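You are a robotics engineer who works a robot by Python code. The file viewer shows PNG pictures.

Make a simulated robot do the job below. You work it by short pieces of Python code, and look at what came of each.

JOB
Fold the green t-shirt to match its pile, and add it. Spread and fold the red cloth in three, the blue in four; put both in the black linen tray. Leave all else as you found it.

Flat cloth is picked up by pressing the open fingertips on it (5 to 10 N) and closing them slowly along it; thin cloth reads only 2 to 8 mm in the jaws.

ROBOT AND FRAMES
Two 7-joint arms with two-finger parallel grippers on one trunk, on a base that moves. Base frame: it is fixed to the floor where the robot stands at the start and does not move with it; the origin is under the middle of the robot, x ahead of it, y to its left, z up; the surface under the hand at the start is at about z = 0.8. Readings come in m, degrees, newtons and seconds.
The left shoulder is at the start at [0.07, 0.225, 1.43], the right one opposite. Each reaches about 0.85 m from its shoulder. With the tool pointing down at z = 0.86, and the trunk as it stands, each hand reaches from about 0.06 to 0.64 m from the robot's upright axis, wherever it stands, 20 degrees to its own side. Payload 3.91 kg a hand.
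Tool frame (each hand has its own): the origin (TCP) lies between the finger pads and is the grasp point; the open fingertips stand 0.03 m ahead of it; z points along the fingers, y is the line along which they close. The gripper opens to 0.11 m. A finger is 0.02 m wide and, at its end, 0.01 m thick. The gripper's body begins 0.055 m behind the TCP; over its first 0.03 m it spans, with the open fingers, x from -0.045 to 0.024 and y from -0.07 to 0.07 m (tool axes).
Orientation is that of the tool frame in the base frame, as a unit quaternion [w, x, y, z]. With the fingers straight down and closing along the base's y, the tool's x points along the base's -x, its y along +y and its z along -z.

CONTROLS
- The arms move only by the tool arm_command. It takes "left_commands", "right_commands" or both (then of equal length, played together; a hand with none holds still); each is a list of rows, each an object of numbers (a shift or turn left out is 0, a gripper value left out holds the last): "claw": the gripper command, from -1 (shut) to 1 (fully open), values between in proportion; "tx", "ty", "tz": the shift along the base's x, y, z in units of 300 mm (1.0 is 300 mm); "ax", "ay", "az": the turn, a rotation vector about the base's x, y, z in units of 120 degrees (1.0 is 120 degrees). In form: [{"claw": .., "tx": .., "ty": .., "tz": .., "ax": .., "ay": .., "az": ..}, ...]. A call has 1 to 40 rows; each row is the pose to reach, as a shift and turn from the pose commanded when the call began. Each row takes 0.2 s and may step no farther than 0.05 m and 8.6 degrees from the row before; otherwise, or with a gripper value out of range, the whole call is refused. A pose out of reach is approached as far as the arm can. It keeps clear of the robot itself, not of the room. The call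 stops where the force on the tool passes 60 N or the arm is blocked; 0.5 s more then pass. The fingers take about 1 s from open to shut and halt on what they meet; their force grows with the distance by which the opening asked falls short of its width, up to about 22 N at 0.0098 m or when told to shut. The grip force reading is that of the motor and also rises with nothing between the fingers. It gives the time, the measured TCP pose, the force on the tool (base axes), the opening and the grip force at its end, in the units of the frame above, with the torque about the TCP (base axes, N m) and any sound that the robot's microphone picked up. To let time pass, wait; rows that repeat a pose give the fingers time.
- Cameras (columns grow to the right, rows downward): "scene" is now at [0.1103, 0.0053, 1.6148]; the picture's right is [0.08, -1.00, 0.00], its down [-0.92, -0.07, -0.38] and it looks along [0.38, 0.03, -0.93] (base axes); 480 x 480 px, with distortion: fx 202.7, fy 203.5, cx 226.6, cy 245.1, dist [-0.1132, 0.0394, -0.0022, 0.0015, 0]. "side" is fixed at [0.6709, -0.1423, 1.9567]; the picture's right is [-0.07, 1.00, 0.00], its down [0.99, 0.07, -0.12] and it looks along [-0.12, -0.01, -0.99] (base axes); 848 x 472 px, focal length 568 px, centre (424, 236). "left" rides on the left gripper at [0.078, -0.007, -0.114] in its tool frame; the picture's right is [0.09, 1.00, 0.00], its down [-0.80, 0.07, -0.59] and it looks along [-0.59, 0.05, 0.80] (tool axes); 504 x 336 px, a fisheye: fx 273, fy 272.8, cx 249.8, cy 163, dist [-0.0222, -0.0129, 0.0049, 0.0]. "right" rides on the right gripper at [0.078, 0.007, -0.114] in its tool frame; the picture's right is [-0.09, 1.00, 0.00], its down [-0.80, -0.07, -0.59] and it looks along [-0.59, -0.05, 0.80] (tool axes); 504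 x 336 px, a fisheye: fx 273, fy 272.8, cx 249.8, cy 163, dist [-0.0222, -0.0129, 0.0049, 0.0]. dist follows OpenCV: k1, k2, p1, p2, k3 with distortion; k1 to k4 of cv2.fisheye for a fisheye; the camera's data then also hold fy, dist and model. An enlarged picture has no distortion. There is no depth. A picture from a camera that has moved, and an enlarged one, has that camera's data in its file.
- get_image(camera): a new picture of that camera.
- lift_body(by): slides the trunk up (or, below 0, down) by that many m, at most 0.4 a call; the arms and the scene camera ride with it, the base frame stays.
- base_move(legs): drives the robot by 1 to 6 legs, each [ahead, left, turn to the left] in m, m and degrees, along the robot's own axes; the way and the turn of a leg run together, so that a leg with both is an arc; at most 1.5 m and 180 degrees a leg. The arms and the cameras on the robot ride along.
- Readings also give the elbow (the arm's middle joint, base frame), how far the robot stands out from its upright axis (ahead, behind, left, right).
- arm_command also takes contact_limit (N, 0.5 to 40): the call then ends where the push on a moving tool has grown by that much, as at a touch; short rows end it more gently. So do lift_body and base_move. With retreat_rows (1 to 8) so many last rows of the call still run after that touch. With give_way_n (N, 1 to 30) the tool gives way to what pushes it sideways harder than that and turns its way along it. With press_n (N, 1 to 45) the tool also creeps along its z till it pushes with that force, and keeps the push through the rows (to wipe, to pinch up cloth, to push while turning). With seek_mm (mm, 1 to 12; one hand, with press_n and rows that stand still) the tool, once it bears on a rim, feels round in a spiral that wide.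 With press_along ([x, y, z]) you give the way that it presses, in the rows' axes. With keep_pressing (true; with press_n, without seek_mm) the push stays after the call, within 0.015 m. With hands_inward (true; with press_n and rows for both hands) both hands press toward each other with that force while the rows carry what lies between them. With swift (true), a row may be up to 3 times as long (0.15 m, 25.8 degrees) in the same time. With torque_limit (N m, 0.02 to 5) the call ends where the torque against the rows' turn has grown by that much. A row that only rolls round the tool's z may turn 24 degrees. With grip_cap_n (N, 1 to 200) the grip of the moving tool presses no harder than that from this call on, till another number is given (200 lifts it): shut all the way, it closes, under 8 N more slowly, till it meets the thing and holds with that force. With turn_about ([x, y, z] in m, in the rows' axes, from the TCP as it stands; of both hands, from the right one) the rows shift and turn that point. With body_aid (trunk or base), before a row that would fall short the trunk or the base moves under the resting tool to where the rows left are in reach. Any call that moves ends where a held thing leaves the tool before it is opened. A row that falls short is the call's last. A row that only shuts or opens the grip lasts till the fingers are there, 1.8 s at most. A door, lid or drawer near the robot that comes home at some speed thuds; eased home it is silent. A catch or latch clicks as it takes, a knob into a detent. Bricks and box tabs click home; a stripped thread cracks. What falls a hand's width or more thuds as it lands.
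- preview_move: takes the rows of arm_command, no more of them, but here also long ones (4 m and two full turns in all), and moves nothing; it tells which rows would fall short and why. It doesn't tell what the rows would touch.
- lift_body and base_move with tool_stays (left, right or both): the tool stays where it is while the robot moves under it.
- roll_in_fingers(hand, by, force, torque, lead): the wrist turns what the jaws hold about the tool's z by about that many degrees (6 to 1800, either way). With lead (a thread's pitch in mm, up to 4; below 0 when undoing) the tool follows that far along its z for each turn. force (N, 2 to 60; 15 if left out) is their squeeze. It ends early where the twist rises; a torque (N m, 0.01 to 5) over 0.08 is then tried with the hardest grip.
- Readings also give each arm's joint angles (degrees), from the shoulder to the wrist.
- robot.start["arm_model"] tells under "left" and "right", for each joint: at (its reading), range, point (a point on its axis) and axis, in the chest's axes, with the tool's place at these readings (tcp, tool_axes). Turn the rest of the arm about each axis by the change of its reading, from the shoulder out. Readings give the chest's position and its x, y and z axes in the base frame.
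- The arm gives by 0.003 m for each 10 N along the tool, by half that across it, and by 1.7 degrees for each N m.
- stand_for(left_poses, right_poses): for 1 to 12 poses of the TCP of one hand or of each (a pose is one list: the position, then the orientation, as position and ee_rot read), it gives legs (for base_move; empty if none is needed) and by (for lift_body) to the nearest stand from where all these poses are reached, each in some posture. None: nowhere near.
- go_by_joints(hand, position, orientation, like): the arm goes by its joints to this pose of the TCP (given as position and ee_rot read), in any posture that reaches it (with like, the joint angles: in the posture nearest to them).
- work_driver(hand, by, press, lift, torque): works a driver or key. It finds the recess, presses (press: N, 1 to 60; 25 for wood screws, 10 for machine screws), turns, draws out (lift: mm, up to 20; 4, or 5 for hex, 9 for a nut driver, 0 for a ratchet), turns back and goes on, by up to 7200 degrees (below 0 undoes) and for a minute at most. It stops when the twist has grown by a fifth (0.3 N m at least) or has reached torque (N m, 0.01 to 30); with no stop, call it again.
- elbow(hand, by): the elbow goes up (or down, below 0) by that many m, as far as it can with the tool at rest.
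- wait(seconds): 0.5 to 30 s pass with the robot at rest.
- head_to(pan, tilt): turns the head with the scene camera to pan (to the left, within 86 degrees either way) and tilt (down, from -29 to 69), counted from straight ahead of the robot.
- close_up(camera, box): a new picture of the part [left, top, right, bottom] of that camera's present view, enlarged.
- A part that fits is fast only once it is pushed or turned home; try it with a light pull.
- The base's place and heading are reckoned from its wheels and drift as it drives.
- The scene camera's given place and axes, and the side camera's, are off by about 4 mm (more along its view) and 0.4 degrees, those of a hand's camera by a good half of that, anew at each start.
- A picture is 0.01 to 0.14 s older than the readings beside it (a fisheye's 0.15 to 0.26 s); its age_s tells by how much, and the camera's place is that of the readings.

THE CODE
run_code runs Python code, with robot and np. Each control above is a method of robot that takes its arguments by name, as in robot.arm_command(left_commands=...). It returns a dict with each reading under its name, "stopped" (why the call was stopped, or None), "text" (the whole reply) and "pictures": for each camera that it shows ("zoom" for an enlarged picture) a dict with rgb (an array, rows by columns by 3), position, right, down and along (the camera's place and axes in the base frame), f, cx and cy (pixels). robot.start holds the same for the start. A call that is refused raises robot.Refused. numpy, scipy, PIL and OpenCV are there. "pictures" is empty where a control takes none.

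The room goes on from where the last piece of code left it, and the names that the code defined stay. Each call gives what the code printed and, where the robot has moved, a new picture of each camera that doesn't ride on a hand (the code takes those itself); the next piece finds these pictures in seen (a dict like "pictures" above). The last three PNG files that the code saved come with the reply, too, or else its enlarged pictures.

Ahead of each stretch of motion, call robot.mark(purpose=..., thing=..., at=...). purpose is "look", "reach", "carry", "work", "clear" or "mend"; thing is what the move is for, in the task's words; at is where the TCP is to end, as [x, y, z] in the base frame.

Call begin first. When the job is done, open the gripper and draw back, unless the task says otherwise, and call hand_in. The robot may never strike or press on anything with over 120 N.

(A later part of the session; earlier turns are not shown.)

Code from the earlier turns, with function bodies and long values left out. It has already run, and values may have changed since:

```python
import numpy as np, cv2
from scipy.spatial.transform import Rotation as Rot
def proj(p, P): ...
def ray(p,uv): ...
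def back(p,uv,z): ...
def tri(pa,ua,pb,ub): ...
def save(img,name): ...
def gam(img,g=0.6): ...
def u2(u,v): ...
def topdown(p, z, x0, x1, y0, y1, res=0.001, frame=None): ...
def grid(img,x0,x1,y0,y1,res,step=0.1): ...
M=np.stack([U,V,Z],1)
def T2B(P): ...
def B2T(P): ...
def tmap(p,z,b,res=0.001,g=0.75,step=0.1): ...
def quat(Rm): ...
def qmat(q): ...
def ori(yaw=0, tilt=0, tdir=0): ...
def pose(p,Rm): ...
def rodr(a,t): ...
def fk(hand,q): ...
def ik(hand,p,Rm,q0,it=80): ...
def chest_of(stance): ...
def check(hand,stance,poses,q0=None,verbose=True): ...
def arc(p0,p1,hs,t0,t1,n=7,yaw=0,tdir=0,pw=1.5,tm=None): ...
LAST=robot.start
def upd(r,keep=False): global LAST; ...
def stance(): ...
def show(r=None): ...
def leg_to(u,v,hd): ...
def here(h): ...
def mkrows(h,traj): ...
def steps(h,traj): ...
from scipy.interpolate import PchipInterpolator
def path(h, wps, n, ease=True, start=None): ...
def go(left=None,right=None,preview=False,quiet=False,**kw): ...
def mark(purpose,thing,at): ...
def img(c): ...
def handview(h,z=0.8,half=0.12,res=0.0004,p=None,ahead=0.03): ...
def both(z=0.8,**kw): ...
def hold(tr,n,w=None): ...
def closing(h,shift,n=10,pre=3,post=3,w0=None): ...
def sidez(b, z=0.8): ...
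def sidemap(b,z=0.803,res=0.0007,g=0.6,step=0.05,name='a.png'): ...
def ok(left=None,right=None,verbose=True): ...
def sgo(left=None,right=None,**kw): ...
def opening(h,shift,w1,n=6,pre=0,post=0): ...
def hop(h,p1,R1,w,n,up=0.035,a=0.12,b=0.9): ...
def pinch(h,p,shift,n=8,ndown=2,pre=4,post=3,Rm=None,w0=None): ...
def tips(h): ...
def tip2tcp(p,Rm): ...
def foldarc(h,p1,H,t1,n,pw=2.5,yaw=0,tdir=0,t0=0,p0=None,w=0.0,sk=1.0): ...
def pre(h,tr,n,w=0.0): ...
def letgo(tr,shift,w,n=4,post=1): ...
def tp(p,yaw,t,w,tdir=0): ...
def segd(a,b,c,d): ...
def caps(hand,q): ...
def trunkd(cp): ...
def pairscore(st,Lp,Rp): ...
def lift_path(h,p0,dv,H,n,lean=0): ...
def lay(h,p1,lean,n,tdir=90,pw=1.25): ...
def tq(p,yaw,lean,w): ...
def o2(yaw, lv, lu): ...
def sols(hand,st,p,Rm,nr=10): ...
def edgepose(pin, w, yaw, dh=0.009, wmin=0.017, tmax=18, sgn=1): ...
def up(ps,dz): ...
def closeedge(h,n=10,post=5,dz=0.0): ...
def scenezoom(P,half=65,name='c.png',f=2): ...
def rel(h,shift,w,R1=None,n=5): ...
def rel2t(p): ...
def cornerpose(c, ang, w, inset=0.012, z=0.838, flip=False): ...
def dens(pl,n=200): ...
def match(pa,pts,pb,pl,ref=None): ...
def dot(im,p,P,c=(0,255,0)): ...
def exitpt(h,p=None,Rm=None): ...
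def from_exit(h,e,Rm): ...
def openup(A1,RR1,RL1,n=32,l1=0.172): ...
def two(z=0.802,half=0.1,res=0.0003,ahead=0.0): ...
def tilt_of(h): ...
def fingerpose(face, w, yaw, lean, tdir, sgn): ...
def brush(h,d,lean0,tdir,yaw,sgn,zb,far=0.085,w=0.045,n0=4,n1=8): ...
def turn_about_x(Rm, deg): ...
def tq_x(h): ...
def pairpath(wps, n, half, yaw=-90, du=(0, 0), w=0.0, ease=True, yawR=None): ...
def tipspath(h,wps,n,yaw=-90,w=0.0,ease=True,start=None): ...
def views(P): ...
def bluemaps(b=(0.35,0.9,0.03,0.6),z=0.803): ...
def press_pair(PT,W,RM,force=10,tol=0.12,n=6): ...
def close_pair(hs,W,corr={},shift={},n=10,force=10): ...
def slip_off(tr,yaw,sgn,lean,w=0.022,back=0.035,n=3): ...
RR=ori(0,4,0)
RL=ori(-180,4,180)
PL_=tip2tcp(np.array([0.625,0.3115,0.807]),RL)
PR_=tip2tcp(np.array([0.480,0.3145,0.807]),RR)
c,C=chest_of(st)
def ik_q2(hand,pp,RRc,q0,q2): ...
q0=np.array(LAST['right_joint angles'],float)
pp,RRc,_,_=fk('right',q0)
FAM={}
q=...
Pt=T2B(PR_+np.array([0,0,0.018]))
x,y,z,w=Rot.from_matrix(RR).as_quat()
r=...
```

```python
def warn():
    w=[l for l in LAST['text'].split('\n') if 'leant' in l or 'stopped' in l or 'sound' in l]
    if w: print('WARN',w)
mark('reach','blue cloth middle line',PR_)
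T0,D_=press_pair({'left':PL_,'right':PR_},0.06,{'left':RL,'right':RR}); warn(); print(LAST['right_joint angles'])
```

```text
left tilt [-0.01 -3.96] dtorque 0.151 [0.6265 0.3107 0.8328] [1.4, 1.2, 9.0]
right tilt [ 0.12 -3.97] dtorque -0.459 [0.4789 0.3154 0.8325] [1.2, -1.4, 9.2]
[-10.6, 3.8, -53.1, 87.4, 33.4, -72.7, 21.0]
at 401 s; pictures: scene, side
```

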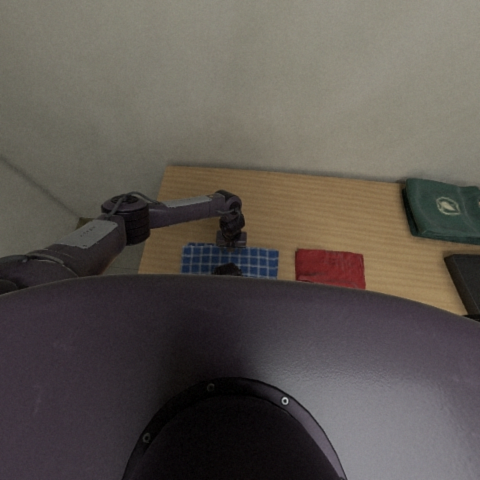

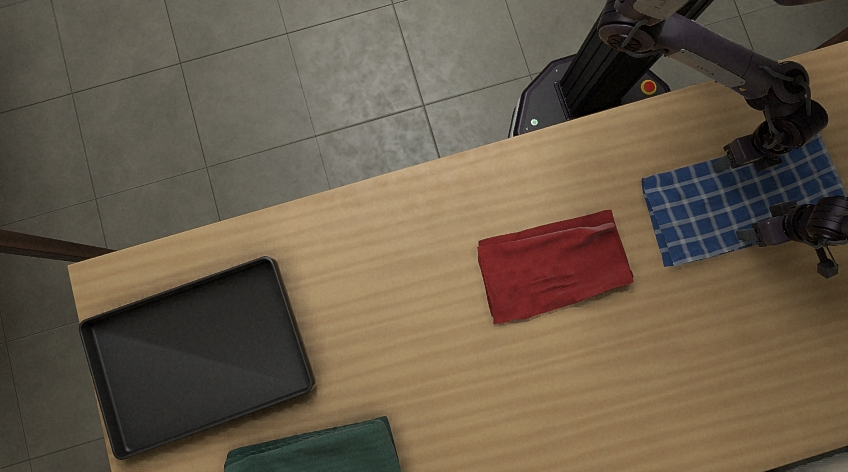

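```python
mark('work','blue cloth',PR_)
r=close_pair(('left','right'),0.06,corr={'right':-0.2,'left':0.1}); warn()
PL=img('left');PR=img('right'); save(cv2.resize(np.vstack([gam(PL['rgb'],0.7)[:230],gam(PR['rgb'],0.7)[:230]]),None,fx=1.8,fy=1.8),'a.png')
```

```text
left off the last row by 0.0005
   right off the last row by 0.001
t 411.0 stopped: None stance [0.213 0.292 0.269 1.416]
  left [0.6262 0.3103 0.8329] z [-0.07  0.   -1.  ] y [ 0. -1. -0.] open 0.0046 gf 6.6 F [ 1.4 -0.1 10.1] q [ 52   6 -95  55 -63 -23 -45] el [0.51 0.53 1.23]
  right [0.4799 0.3153 0.8325] z [ 0.07 -0.   -1.  ] y [0. 1. 0.] open 0.0059 gf 13.5 F [ 1.3 -2.9 10.1] q [-10   4 -53  87  33 -73  21] el [0.24 0.06 1.12]
left joints allow a turn about the tool's z of: [160.0, -330.0]
right joints allow a turn about the tool's z of: [50.0, -360.0]
stops so far: 1
at 411 s; pictures: scene, side, a.png
```

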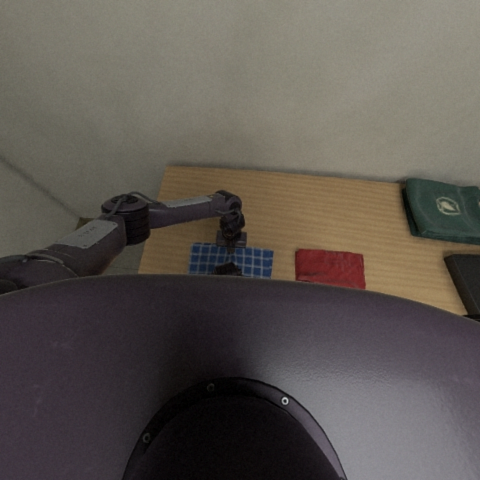

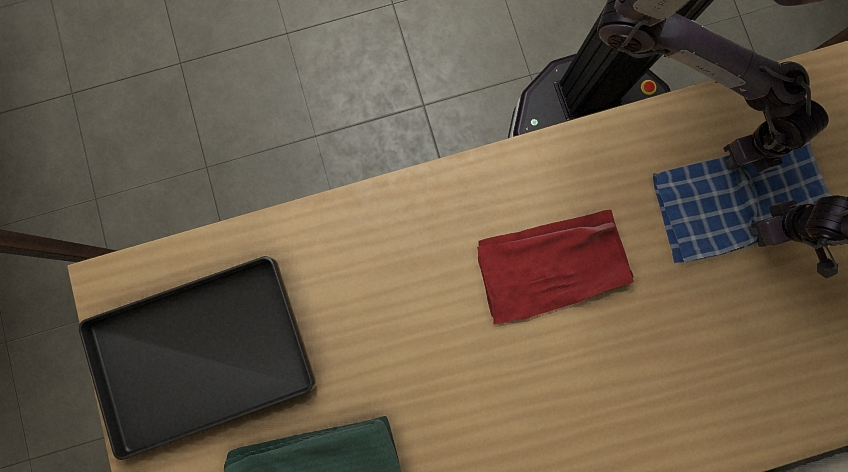

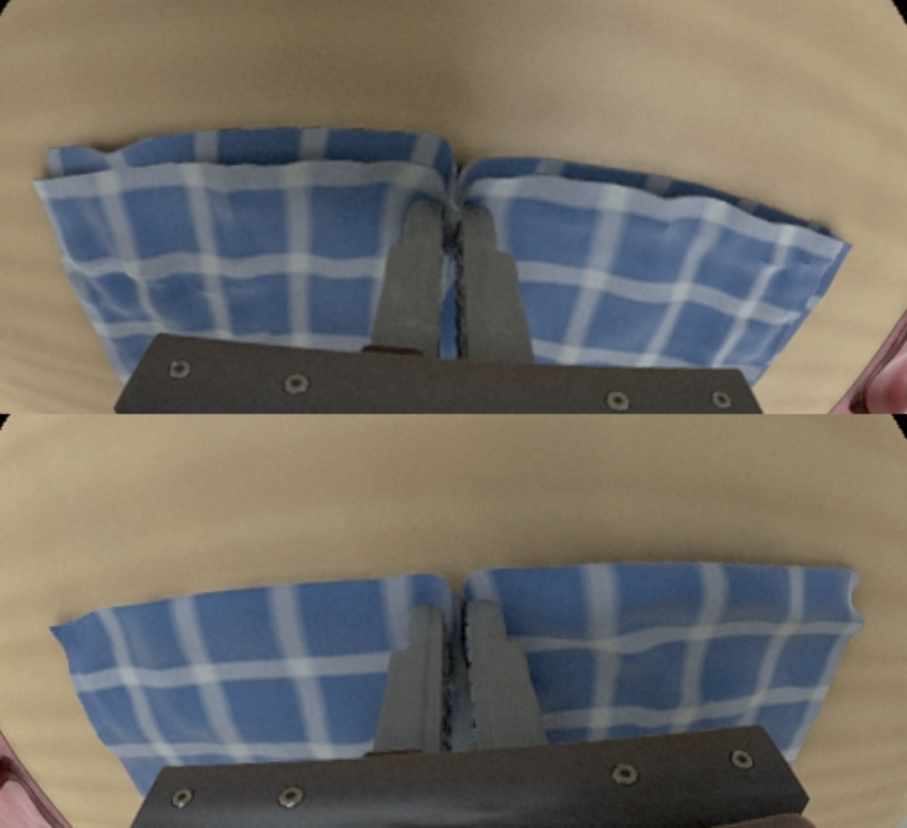

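```python
def pairpose(c,ang,half,lin,lout,w=0.0):
    # c: midpoint of the fingertips; ang: azimuth from the right hand to the left (90 = side by side); lin: fingers lean toward each other; lout: lean toward +u
    d=np.array([np.cos(np.radians(ang)),np.sin(np.radians(ang)),0]); Lo=M@Rot.from_rotvec(np.array([0,-1,0])*np.radians(lout)).as_matrix()@M.T
    RL_=Lo@ori(ang-180,lin,ang+180); RR_=Lo@ori(ang,lin,ang)
    return (tip2tcp(np.array(c)+d*half,RL_),RL_,w),(tip2tcp(np.array(c)-d*half,RR_),RR_,w)
def pairtraj(keys,n,ease=True):
    # keys: rows of (u,v,z,ang,half,lin,lout), the first being the start
    K=np.array(keys,float); seg=np.maximum(np.linalg.norm(np.diff(K[:,:3],axis=0),axis=1),0.005*np.abs(np.diff(K[:,3])))+1e-4
    s=np.r_[0,np.cumsum(seg)]/seg.sum(); s[-1]=1; F=PchipInterpolator(s,K); L=[];Rr=[]
    for t in np.linspace(0,1,n+1)[1:]:
        e=min(1,0.5*t+0.5*(1-np.cos(np.pi*t))/2) if ease else t; k=F(e); a,b=pairpose(k[:3],*k[3:]); L.append(a); Rr.append(b)
    return L,Rr
a,b=tips('left'),tips('right'); m=(a+b)/2; half=np.linalg.norm((a-b)[:2])/2; ang=np.degrees(np.arctan2(*(a-b)[[1,0]])); print(m,half,ang)
K=[(*m,ang,half,4,0),(0.556,0.31,0.89,ang,half,4,2),(0.575,0.305,0.99,5,half,5,8),(0.65,0.26,1.025,45,half,5,16),(0.74,0.21,1.03,90,half,5,20)]
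L,Rr=pairtraj(K,28); print(ok(L,Rr))
```

```text
[0.5531 0.3128 0.8028] 0.07112425080803104 -1.964712361394339
True
at 411 s; pictures: scene, side
```

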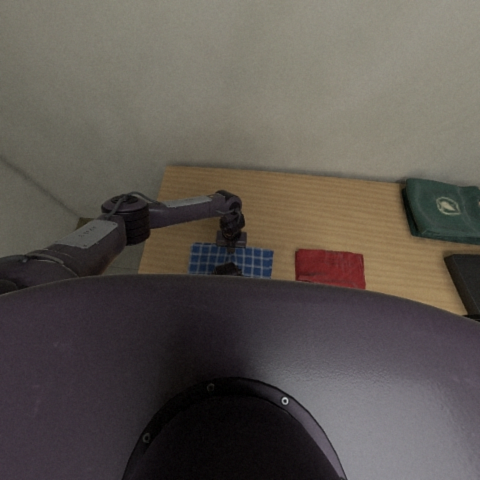

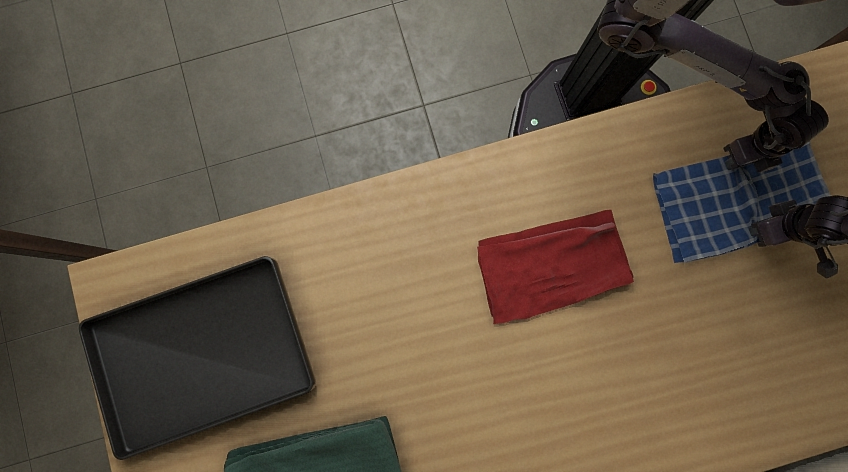

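```python
def elbows(h,tr,st=None,q0=None,every=3,verbose=True):
    c,C=chest_of(st or stance()); q=np.array(LAST[h+'_joint angles'] if q0 is None else q0,float); worst=9
    for i,(p,Rm,_) in enumerate(tr):
        q,e,pts=ik(h,C.T@(T2B(p)-c),C.T@Rm,q)
        P=pts[1]+(pts[3]-pts[1])*np.linspace(0.45,1,8)[:,None]
        d=np.linalg.norm(np.maximum(np.abs(P-[0,0,-0.09])-[0.13,0.13,0.14],0),axis=1).min(); worst=min(worst,d)
        if verbose and (i%every==every-1 or i==len(tr)-1): print(h,i,q.round(0),pts[3].round(3),round(d,3),round(e,3))
    return worst,q
for q_ in ([-17.3,-8.3,-45.5,87.9,62.6,-65.9,-17.7],[-16,-7,-48,90,68,-69,-20],[-24,-9,16,98,-12,-40,82],[13,-4,-52,65,-30,-74,167]):
    pts=fk('right',np.array(q_,float))[2]; P=pts[1]+(pts[3]-pts[1])*np.linspace(0.45,1,8)[:,None]
    print(pts[3].round(3),np.linalg.norm(np.maximum(np.abs(P-[0,0,-0.09])-[0.13,0.13,0.14],0),axis=1).min().round(3))
K=[(*m,ang,half,4,0),(0.562,0.308,0.89,ang,half,4,2),(0.60,0.295,0.99,8,half,5,7),(0.67,0.255,1.025,48,half,5,14),(0.74,0.21,1.03,90,half,5,20)]
L,Rr=pairtraj(K,28); print(ok(L,Rr)); elbows('right',Rr); elbows('left',L,every=7);
```

```text
[-0.006 -0.168 -0.286] 0.048
[-0.001 -0.174 -0.288] 0.054
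[-0.035 -0.184 -0.279] 0.061
[ 0.147 -0.189 -0.287] 0.066
right hand would fall short: row 16, 17, 18, 19, 20, 21, 22, 23, 24, 25, 26, 27, 28 (row 16: the arm would meet the robot's body; short by 0.019 m and 6.0 degrees; another posture of the arm reaches the last pose; with body_aid the robot looks for a place from which the rows are in reach)
False
right 2 [ -7.   8. -59.  95.  40. -80.  22.] [ 0.041 -0.248 -0.299] 0.106 0.0
right 5 [  1.  14. -68. 104.  45. -90.  25.] [ 0.08  -0.278 -0.296] 0.119 0.0
right 8 [  11.   20.  -72.  117.   44. -100.   26.] [ 0.129 -0.313 -0.281] 0.135 0.0
right 11 [  10.   24.  -65.  122.   41. -100.   11.] [ 0.124 -0.329 -0.277] 0.142 0.0
right 14 [  2.  22. -50. 124.  37. -98. -17.] [ 0.091 -0.324 -0.283] 0.14 0.0
right 17 [ -3.  14. -34. 122.  31. -95. -45.] [ 0.068 -0.29  -0.294] 0.125 0.0
right 20 [ -3.   6. -22. 118.  24. -94. -66.] [ 0.071 -0.252 -0.299] 0.107 0.0
right 23 [  0.   1. -15. 113.  17. -93. -81.] [ 0.089 -0.226 -0.3  ] 0.096 0.0
right 26 [  4.  -2. -10. 108.  12. -92. -90.] [ 0.108 -0.213 -0.298] 0.086 0.0
right 27 [  5.  -2.  -9. 107.  11. -92. -93.] [ 0.113 -0.21  -0.297] 0.084 0.0
left 6 [ 61.  13. -88.  76. -79. -25. -31.] [ 0.328  0.271 -0.143] 0.127 0.0
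left 13 [ 72.  16. -87.  83. -81. -21.   1.] [ 0.348  0.29  -0.086] 0.139 0.0
left 20 [ 69.  18. -82.  85. -78. -31.  35.] [ 0.341  0.3   -0.1  ] 0.142 0.0
left 27 [ 66.  16. -79.  85. -76. -38.  57.] [ 0.338  0.289 -0.114] 0.137 0.0
at 411 s; pictures: scene, side
```

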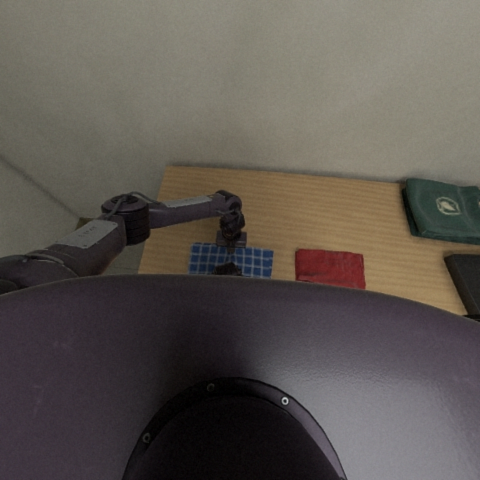

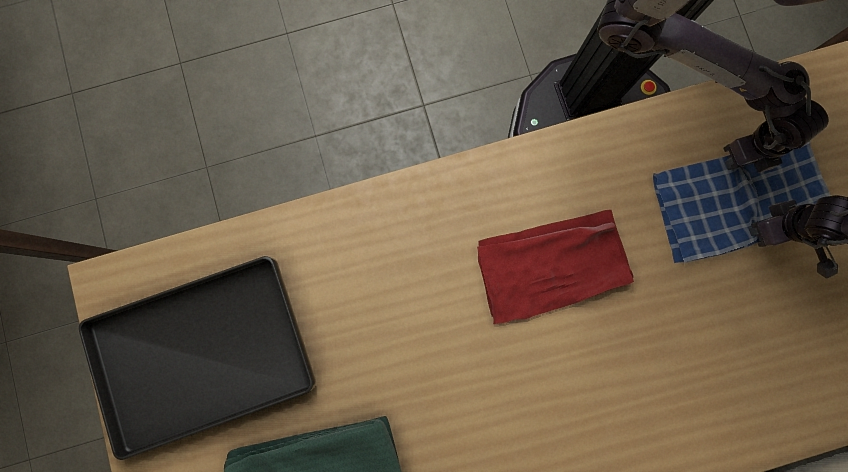

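```python
chosen=None
for lin in (13,11,9):
    K=[(*m,ang,half,4,0),(0.556,0.31,0.89,ang,half,(4+lin)/2,2),(0.578,0.303,0.99,5,half,lin,8),(0.655,0.26,1.025,46,half,lin,16),(0.74,0.21,1.03,90,half,lin,20)]
    L,Rr=pairtraj(K,28); g=ok(L,Rr); w=elbows('right',Rr,verbose=False)[0]; print(lin,g,w)
    if g and w>0.07: chosen=lin; break
if chosen:
    mark('work','blue cloth',Rr[-1][0])
    r=sgo(L,Rr); warn()
    PL=img('left');PR=img('right'); save(cv2.resize(np.vstack([gam(PL['rgb'],0.7)[:230,100:400],gam(PR['rgb'],0.7)[:230,100:400]]),None,fx=2,fy=2),'b.png')
    r=robot.close_up(camera='scene',box=[195,165,315,275]); save(cv2.resize(gam(r['pictures']['zoom']['rgb'],0.55),None,fx=1.5,fy=1.5),'a.png')
```

```text
right hand would fall short: row 23 (row 23: the arm would meet the robot's body; short by 0.006 m and 2.0 degrees; another posture of the arm reaches the last pose; with body_aid the robot looks for a place from which the rows are in reach)
13 False 0.0369488947282707
11 True 0.05036267336607548
9 True 0.06293765192816303
at 411 s; pictures: scene, side
```

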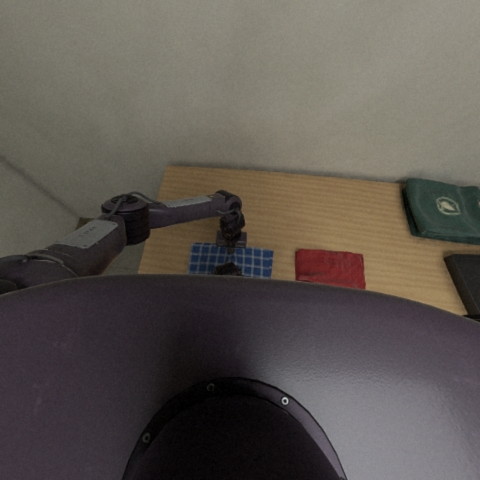

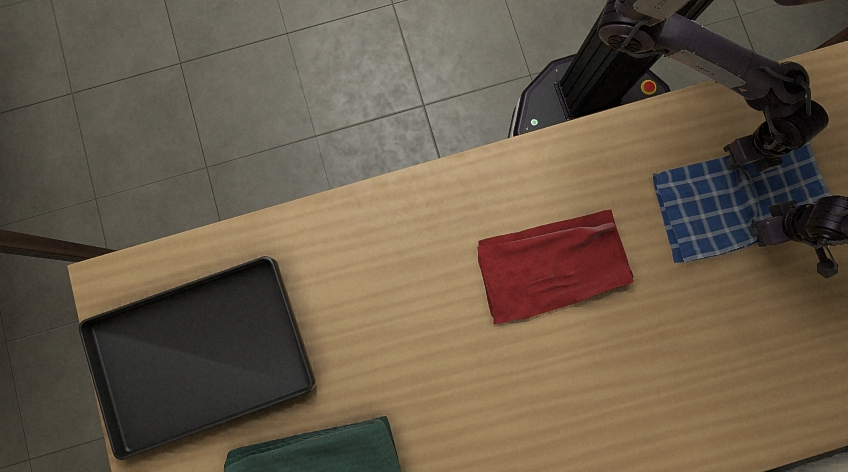

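```python
def pairpose(c,ang,half,linL,linR,lout,w=0.0):
    d=np.array([np.cos(np.radians(ang)),np.sin(np.radians(ang)),0]); Lo=M@Rot.from_rotvec(np.array([0,-1,0])*np.radians(lout)).as_matrix()@M.T
    RL_=Lo@ori(ang-180,linL,ang+180); RR_=Lo@ori(ang,linR,ang)
    return (tip2tcp(np.array(c)+d*half,RL_),RL_,w),(tip2tcp(np.array(c)-d*half,RR_),RR_,w)
chosen=None
for lL,lR in ((16,3),(20,3),(16,5),(12,4)):
    K=[(*m,ang,half,4,4,0),(0.556,0.31,0.89,ang,half,(4+lL)/2,4,2),(0.58,0.303,0.99,5,half,lL,lR,8),(0.655,0.26,1.025,46,half,lL,lR,15),(0.74,0.21,1.03,90,half,lL-3,lR,20)]
    L,Rr=pairtraj(K,28); g=ok(L,Rr); w=elbows('right',Rr,verbose=False)[0]; w2=elbows('left',L,verbose=False)[0]; print(lL,lR,g,w,w2)
    if g and min(w,w2)>0.075: chosen=(lL,lR); break
if chosen:
    mark('work','blue cloth',Rr[-1][0])
    r=sgo(L,Rr); warn()
    PL=img('left');PR=img('right'); save(cv2.resize(np.vstack([gam(PL['rgb'],0.7)[:230,100:400],gam(PR['rgb'],0.7)[:230,100:400]]),None,fx=2,fy=2),'b.png')
    r=robot.close_up(camera='scene',box=[195,165,315,275]); save(cv2.resize(gam(r['pictures']['zoom']['rgb'],0.55),None,fx=1.5,fy=1.5),'a.png')
```

```text
right hand would fall short: row 16, 17, 18, 19, 20, 21, 22, 23, 24, 25, 26, 27, 28 (row 16: the arm would meet the robot's body; short by 0.019 m and 6.0 degrees; another posture of the arm reaches the last pose; with body_aid the robot looks for a place from which the rows are in reach)
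16 3 False 0.09579451270550987 0.11050219365152494
right hand would fall short: row 16, 17, 18, 19, 20, 21, 22, 23, 24, 25, 26, 27, 28 (row 16: the arm would meet the robot's body; short by 0.019 m and 6.0 degrees; another posture of the arm reaches the last pose; with body_aid the robot looks for a place from which the rows are in reach)
20 3 False 0.09579451270550987 0.1101021264823699
16 5 True 0.08516099458636534 0.11050219365152494
   left off the last row by 0.0032
   right off the last row by 0.0039
t 417.7 stopped: None stance [0.213 0.292 0.269 1.415]
  left [0.73   0.2886 1.0543] z [ 0.34 -0.23 -0.91] y [ 0.94 -0.    0.35] open 0.0042 gf 5.1 F [-0.3 -0.6  0. ] q [ 73  24 -91  92 -60 -28  57] el [0.55 0.62 1.34]
  right [0.729  0.1355 1.0543] z [ 0.34  0.09 -0.94] y [-0.94  0.   -0.34] open 0.0049 gf 22.1 F [ 0.  -0.9 -0.2] q [  4  -5  -2 108 -12 -92 -77] el [0.32 0.1  1.12]
left joints allow a turn about the tool's z of: [260.0, -220.0]
right joints allow a turn about the tool's z of: [320.0, -100.0]
stops so far: 1
at 419 s; pictures: scene, side, b.png, a.png
```

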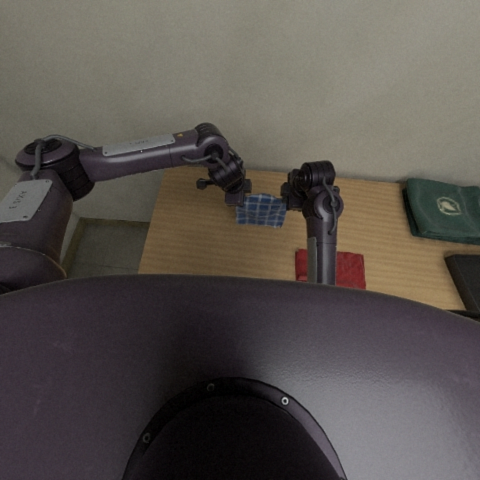

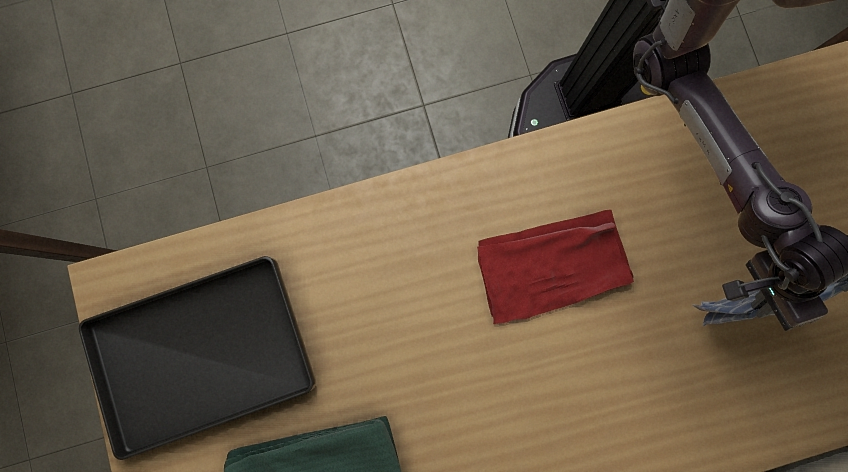

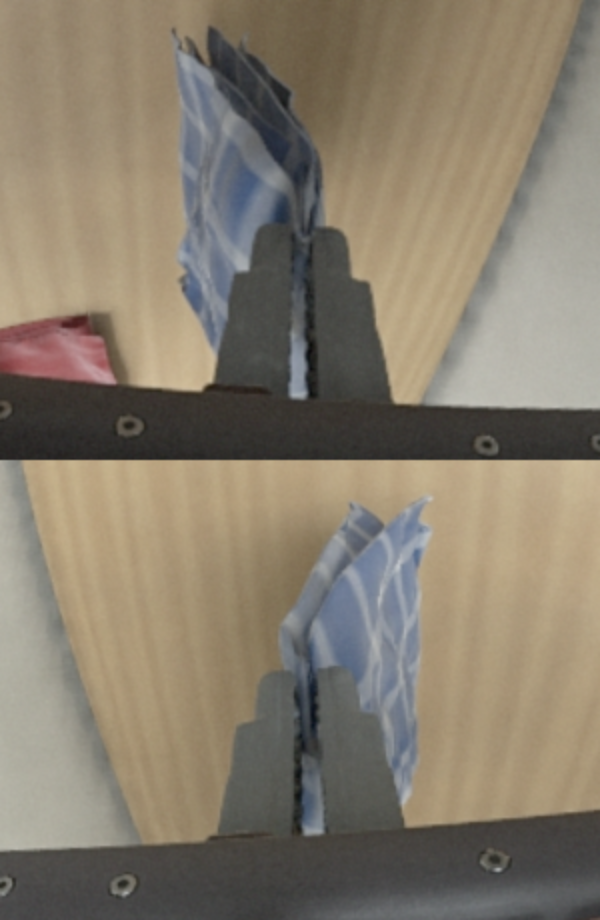

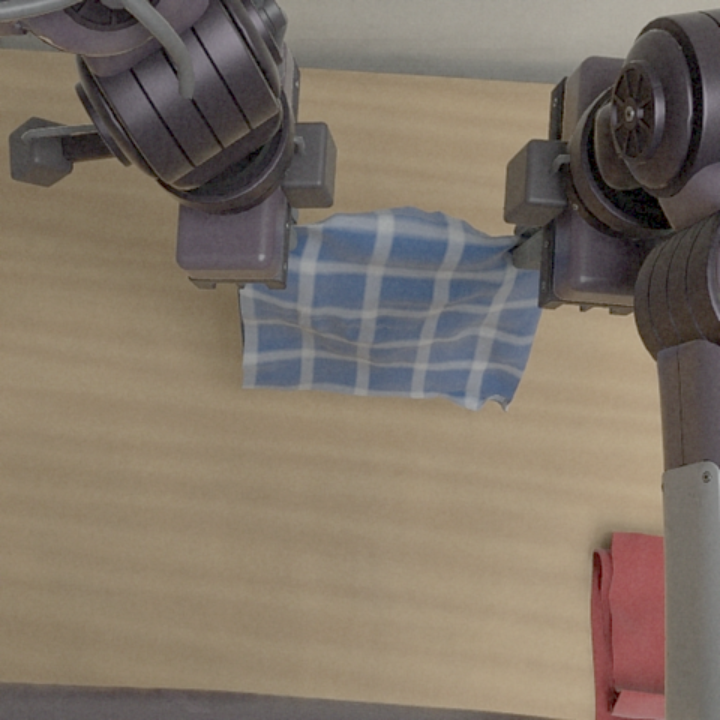

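```python
leg=leg_to(0.13,-0.36,0); print(leg)
mark('carry','blue cloth',(0.65,-0.44,1.05))
r=robot.base_move(legs=[leg]); upd(r); show(r); warn()
a,b=tips('left'),tips('right'); m=(a+b)/2; half=np.linalg.norm((a-b)[:2])/2; ang=np.degrees(np.arctan2(*(a-b)[[1,0]])); print(m,half,ang)
vc=m[1]
K=[(*m,ang,half,13,5,20),(0.665,vc,0.985,90,half+0.001,10,4,20),(0.64,vc,0.957,90,half+0.002,8,4,22),(0.56,vc,0.885,90,half+0.002,6,3,28),(0.50,vc,0.836,90,half+0.002,5,2,34),(0.483,vc,0.819,90,half+0.002,4,2,36)]
L,Rr=pairtraj(K,17); print(ok(L,Rr)); elbows('right',Rr,every=4); elbows('left',L,every=6);
```

```text
[-0.08450077725770642, -0.6522730100158004, -0.2685590887581917]
t 422.3 stopped: None stance [ 0.121 -0.35  -0.231  1.415]
  left [ 0.6458 -0.362   1.0545] z [ 0.34 -0.23 -0.91] y [ 0.94 -0.01  0.35] open 0.0042 gf 5.1 F [-0.4 -1.   0.9] q [ 73  24 -91  92 -60 -27  56] el [ 0.47 -0.02  1.34]
  right [ 0.6433 -0.515   1.0542] z [ 0.34  0.09 -0.94] y [-0.94  0.01 -0.34] open 0.0049 gf 21.7 F [ 0.6 -1.3 -1.6] q [  4  -5  -2 108 -12 -92 -77] el [ 0.23 -0.55  1.12]
[ 0.6547 -0.4406  1.0266] 0.07171721822816142 89.06846797993646
True
right 3 [  5.  -2.  -4.  98. -11. -83. -76.] [ 0.114 -0.215 -0.297] 0.088 0.0
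right 7 [-10.   5. -10. 104.  -7. -68. -73.] [ 0.036 -0.25  -0.298] 0.107 0.0
right 11 [-22.  15. -19. 105.   6. -51. -72.] [-0.023 -0.295 -0.278] 0.127 0.0
right 15 [-29.  17. -24. 102.  15. -36. -74.] [-0.054 -0.307 -0.262] 0.132 0.0
right 16 [-29.  17. -24. 101.  16. -33. -74.] [-0.058 -0.307 -0.261] 0.132 0.0
left 5 [ 68.  18. -98.  86. -53. -36.  55.] [ 0.336  0.3   -0.113] 0.141 0.0
left 11 [  59.   17. -114.   92.  -32.  -55.   54.] [ 0.315  0.292 -0.156] 0.134 0.0
left 16 [  55.    9. -128.   88.  -17.  -65.   54.] [ 0.306  0.256 -0.18 ] 0.118 0.0
at 423 s; pictures: scene, side
```

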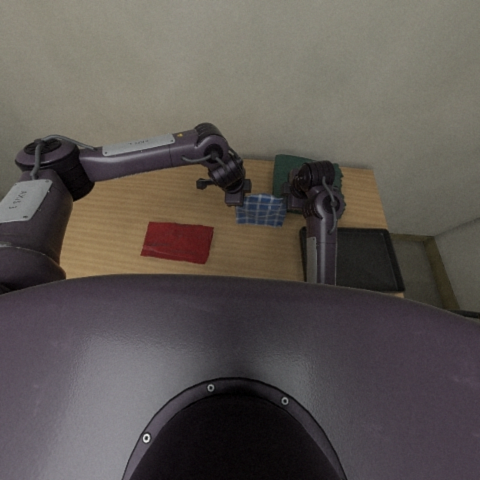

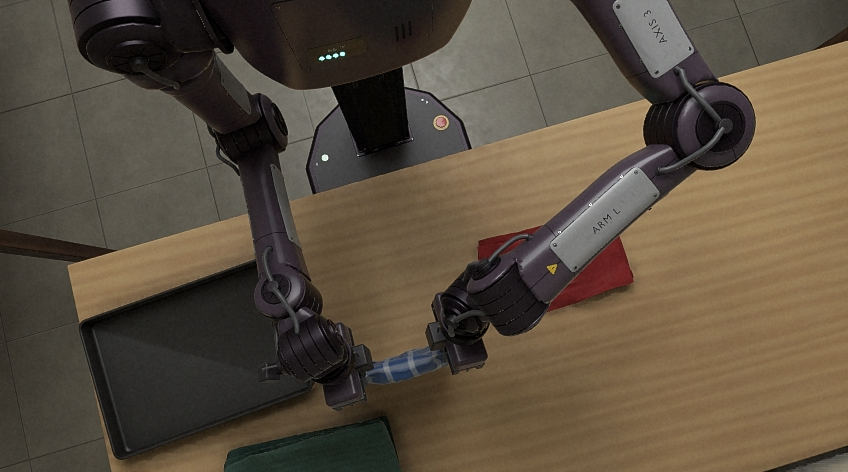

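```python
def slip2(tr,w0=0.006,w=0.024,back=0.035,n=3,up_=0.035):
    p,Rm,_=tr[-1]; y=(M.T@Rm)[:,1]; y=y*np.sign(y[0]); out=list(tr)
    for i in range(1,n+1):
        ww=w0+(w-w0)*i/n; out.append((p+y*(ww-w0)/2,Rm,ww))
    out.append(out[-1]); b=out[-1][0]
    for d in ((-0.25*back,0,0),(-0.6*back,0,0.001),(-back,0,0.004),(-back-0.008,0,0.004+up_*0.43),(-back-0.008,0,0.004+up_)): out.append((b+np.array(d),Rm,w))
    return out
L2,R2=slip2(L),slip2(Rr)
mark('work','blue cloth',Rr[-1][0])
r=sgo(L2,R2); warn()
sidemap((0.35,0.75,-0.68,-0.2),z=0.806,res=0.0006,name='a.png')
PL=img('left');PR=img('right'); save(cv2.resize(np.vstack([gam(PL['rgb'],0.7)[:230,100:420],gam(PR['rgb'],0.7)[:230,80:400]]),None,fx=2,fy=2),'b.png')
```

```text
t 428.5 stopped: None stance [ 0.127 -0.349  0.169  1.415]
  left [ 0.4302 -0.3622  0.8875] z [ 0.58 -0.07 -0.81] y [ 0.81 -0.    0.59] open 0.0241 gf 0.0 F [-1.4 -1.3 -1.1] q [  55   14 -125  101  -20  -75   54] el [ 0.43 -0.07  1.24]
  right [ 0.4295 -0.5129  0.888 ] z [ 0.59  0.03 -0.81] y [-0.81 -0.   -0.59] open 0.0238 gf 0.0 F [ 0.1 -2.5 -0.1] q [-39  22 -28 113  24 -35 -76] el [ 0.03 -0.68  1.18]
left joints allow a turn about the tool's z of: [290.0, -270.0]
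right joints allow a turn about the tool's z of: [90.0, -180.0]
stops so far: 1
at 428 s; pictures: scene, side, a.png, b.png
```

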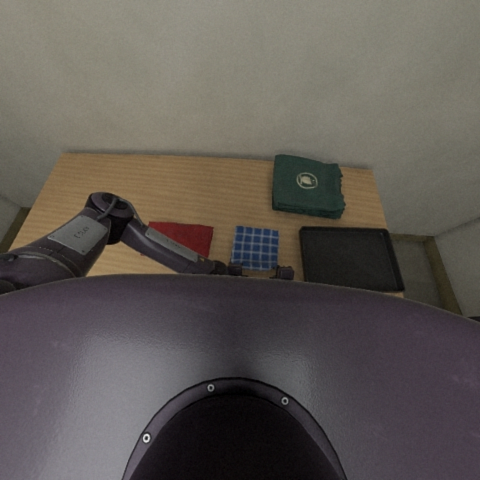

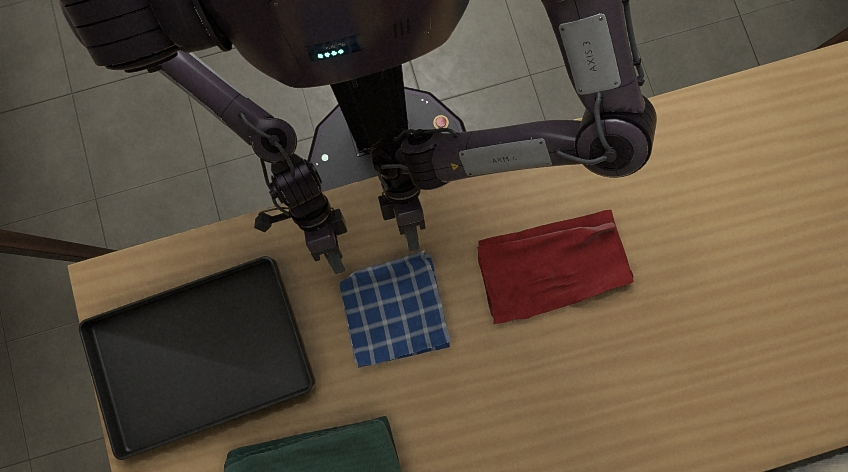

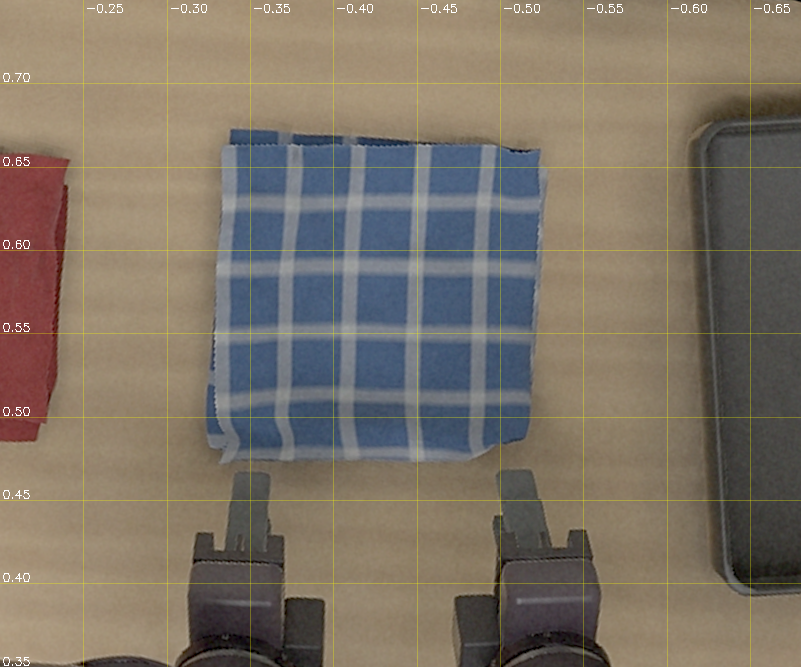

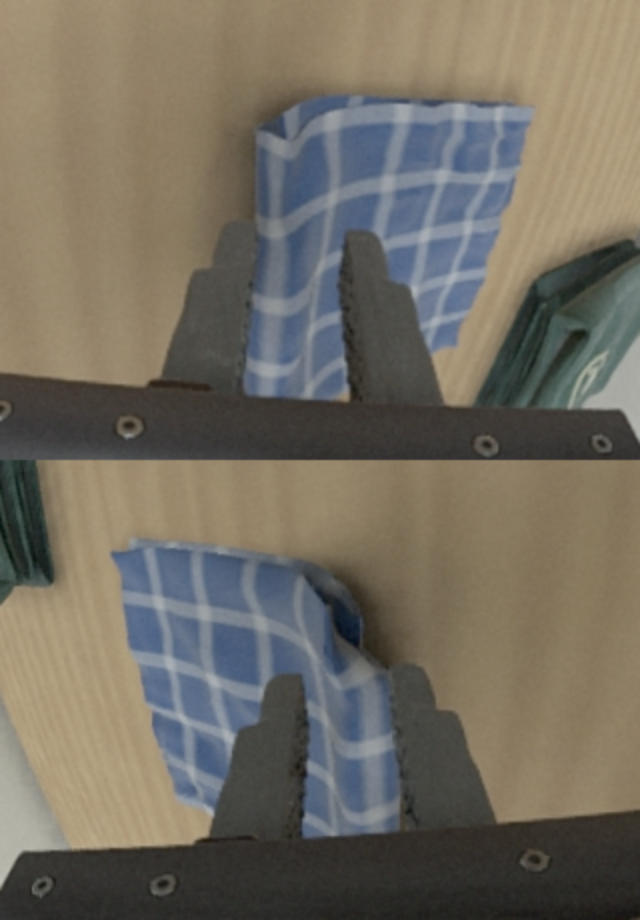

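```python
leg=leg_to(0.135,-0.12,0); print(leg)
mark('reach','red cloth',(0.54,-0.1,0.87))
r=robot.base_move(legs=[leg]); upd(r); show(r); warn()
PS=img('scene'); b=(0.42,0.72,-0.35,0.12); q=proj(PS,np.array([T2B((u,v,0.806)) for u in b[:2] for v in b[2:]])); x0,y0=q.min(0); x1,y1=q.max(0)
zz=robot.close_up(camera='scene',box=[int(x0),int(y0),int(x1),int(y1)])['pictures']['zoom']
save(tmap(zz,0.806,b,0.0005,0.55,0.02),'a.png')
sidemap(b,z=0.806,res=0.0005,step=0.02,name='b.png')
```

```text
[0.007873972578184008, 0.22929938401580363, -0.1685590887581938]
t 430.8 stopped: None stance [ 0.132 -0.128 -0.131  1.415]
  left [ 0.4389 -0.1363  0.8878] z [ 0.59 -0.07 -0.81] y [ 0.81 -0.01  0.59] open 0.0241 gf 0.0 F [ 0.1 -2.5 -0.1] q [  55   14 -125  101  -20  -75   54] el [0.44 0.15 1.24]
  right [ 0.4382 -0.2866  0.8879] z [ 0.59  0.03 -0.81] y [-0.81  0.   -0.59] open 0.0238 gf 0.0 F [ 0.8 -2.7 -1.6] q [-39  22 -28 113  24 -35 -76] el [ 0.04 -0.46  1.18]
at 431 s; pictures: scene, side, a.png, b.png
```

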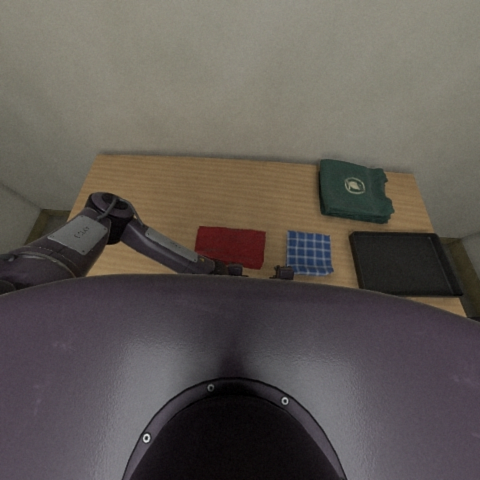

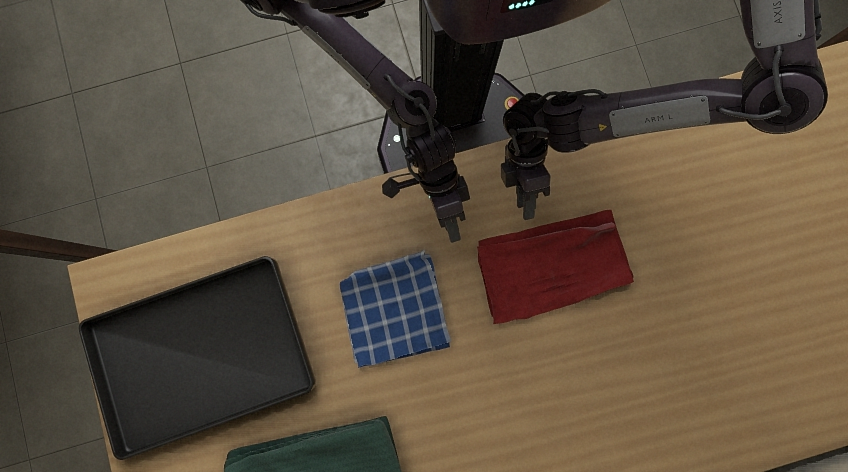

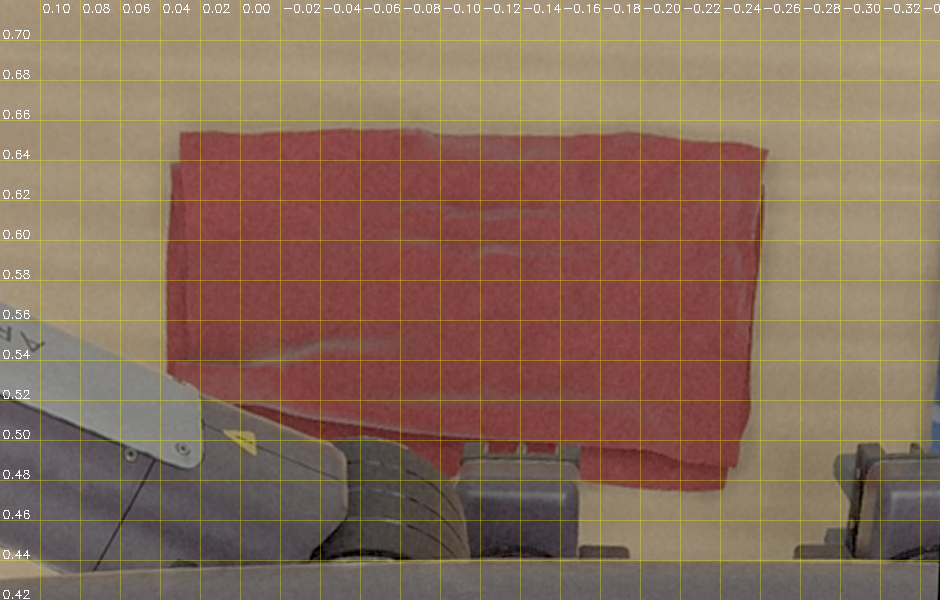

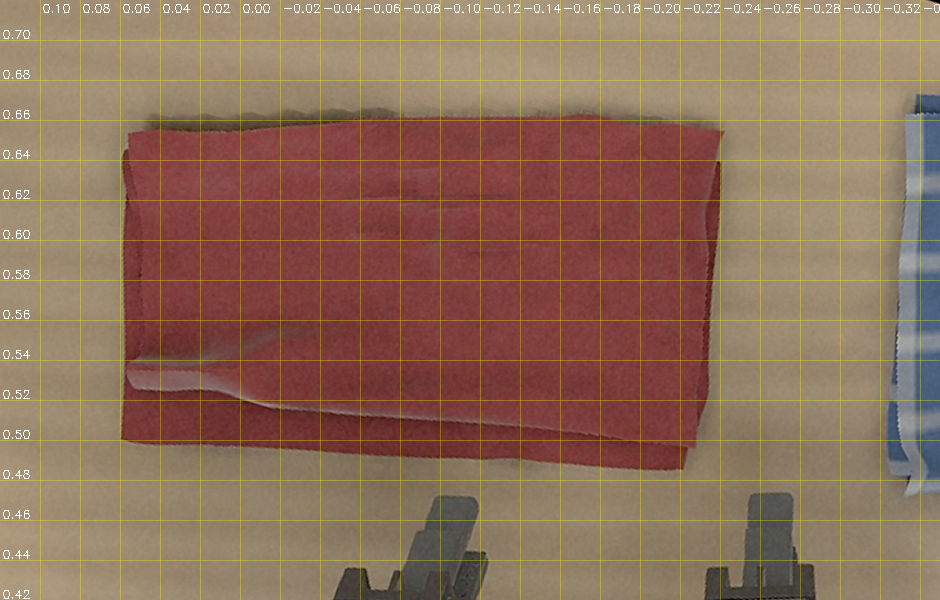

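```python
HL=np.array([0.533,0.012,0.868]); HR=np.array([0.528,-0.224,0.868])
L=path('left',[((0.49,-0.05,0.89),ori(-90,16,0),0.045),(HL,ori(-90,2.2,0),0.054)],11)
Rr=path('right',[((0.49,-0.25,0.885),ori(90,16,0),0.045),(HR,ori(90),0.054)],11)
dn=lambda t:t+[(t[-1][0]-np.array([0,0,0.036]),t[-1][1],0.054)]
print(ok(dn(L),dn(Rr)),elbows('left',dn(L),verbose=False)[0],elbows('right',dn(Rr),verbose=False)[0])
mark('reach','red cloth',HR)
r=sgo(L,Rr); warn()
pa,pb=two(0.804,0.085,0.00025,0.0)
save(cv2.resize(np.vstack([gam(pa['rgb'],0.7)[:230,100:420],gam(pb['rgb'],0.7)[:230,80:400]]),None,fx=2,fy=2),'c.png')
```

```text
True 0.13366448222000532 0.08221005300107989
t 433.7 stopped: None stance [ 0.132 -0.128 -0.131  1.415]
  left [0.5327 0.0123 0.8687] z [ 0.04 -0.   -1.  ] y [ 1.   -0.    0.04] open 0.0542 gf 0.2 F [ 2.1 -0.3  0. ] q [ 52  35 -93  87 -59 -31  45] el [0.41 0.25 1.25]
  right [ 0.5279 -0.2236  0.8678] z [-0. -0. -1.] y [-1.  0.  0.] open 0.0546 gf 0.0 F [-0.1 -1.4  0. ] q [ -6   1 -24  90  14 -84 -81] el [ 0.19 -0.35  1.12]
left joints allow a turn about the tool's z of: [240.0, -300.0]
right joints allow a turn about the tool's z of: [80.0, -250.0]
stops so far: 1
at 434 s; pictures: scene, side, a.png, b.png, c.png
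```

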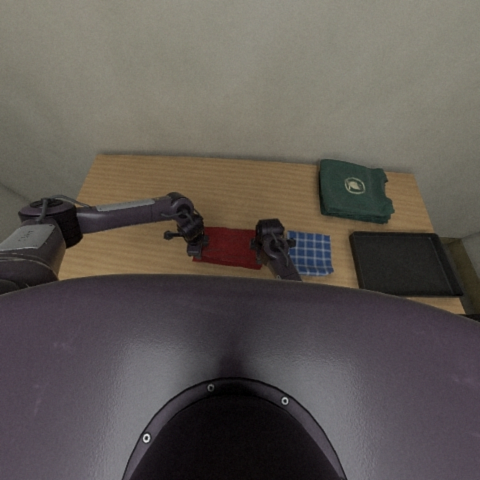

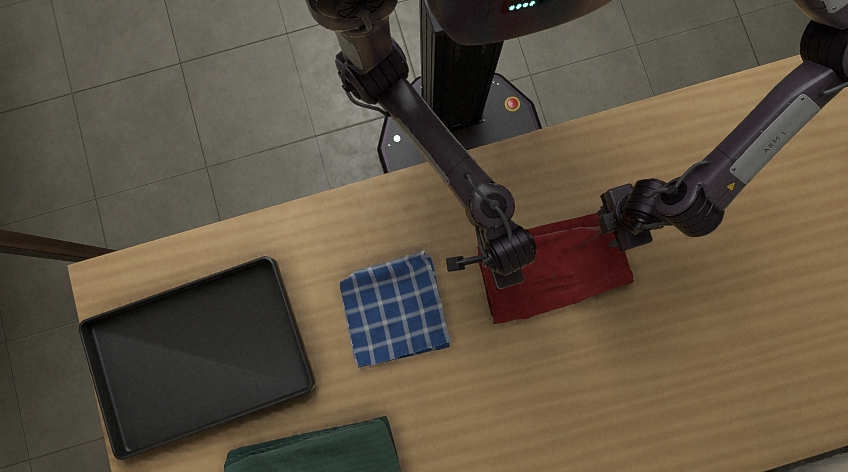

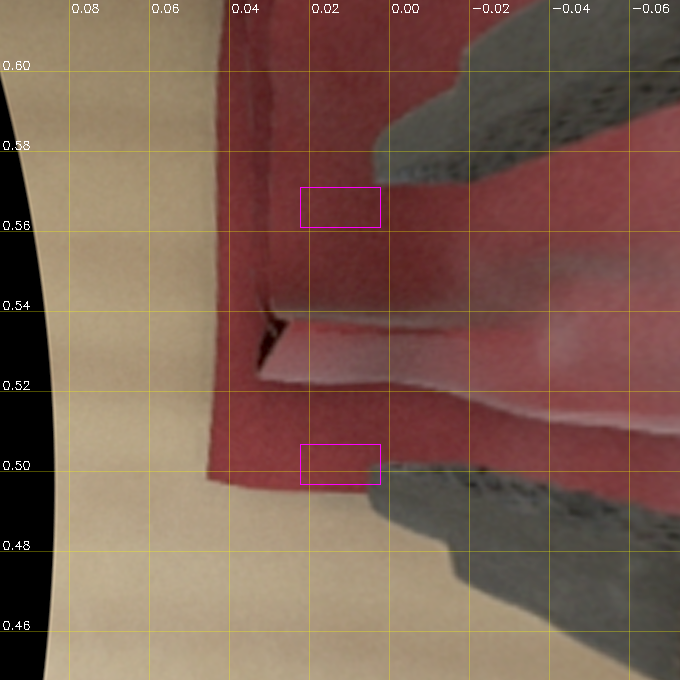

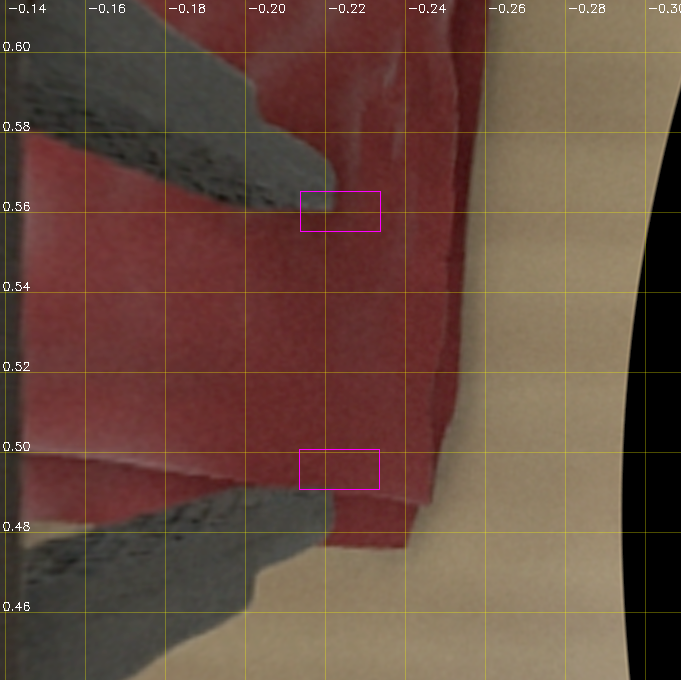

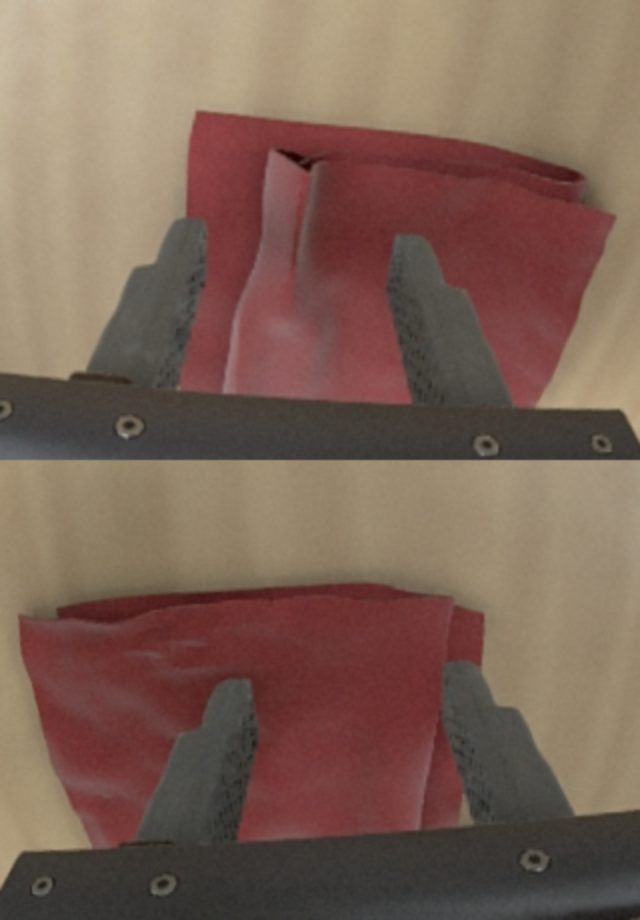

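```python
T0,D_=press_pair({'left':(0.532,0.013,0.837),'right':(0.530,-0.224,0.838)},0.054,{'left':ori(-90,2.2,0),'right':ori(90)}); warn()
```

```text
left tilt [ 1.88 -0.09] dtorque -0.057 [0.5328 0.0125 0.8326] [0.1, 0.3, 9.1]
right tilt [-0.2   0.28] dtorque 0.26 [ 0.5312 -0.223   0.8334] [0.8, -2.0, 8.8]
at 436 s; pictures: scene, side
```

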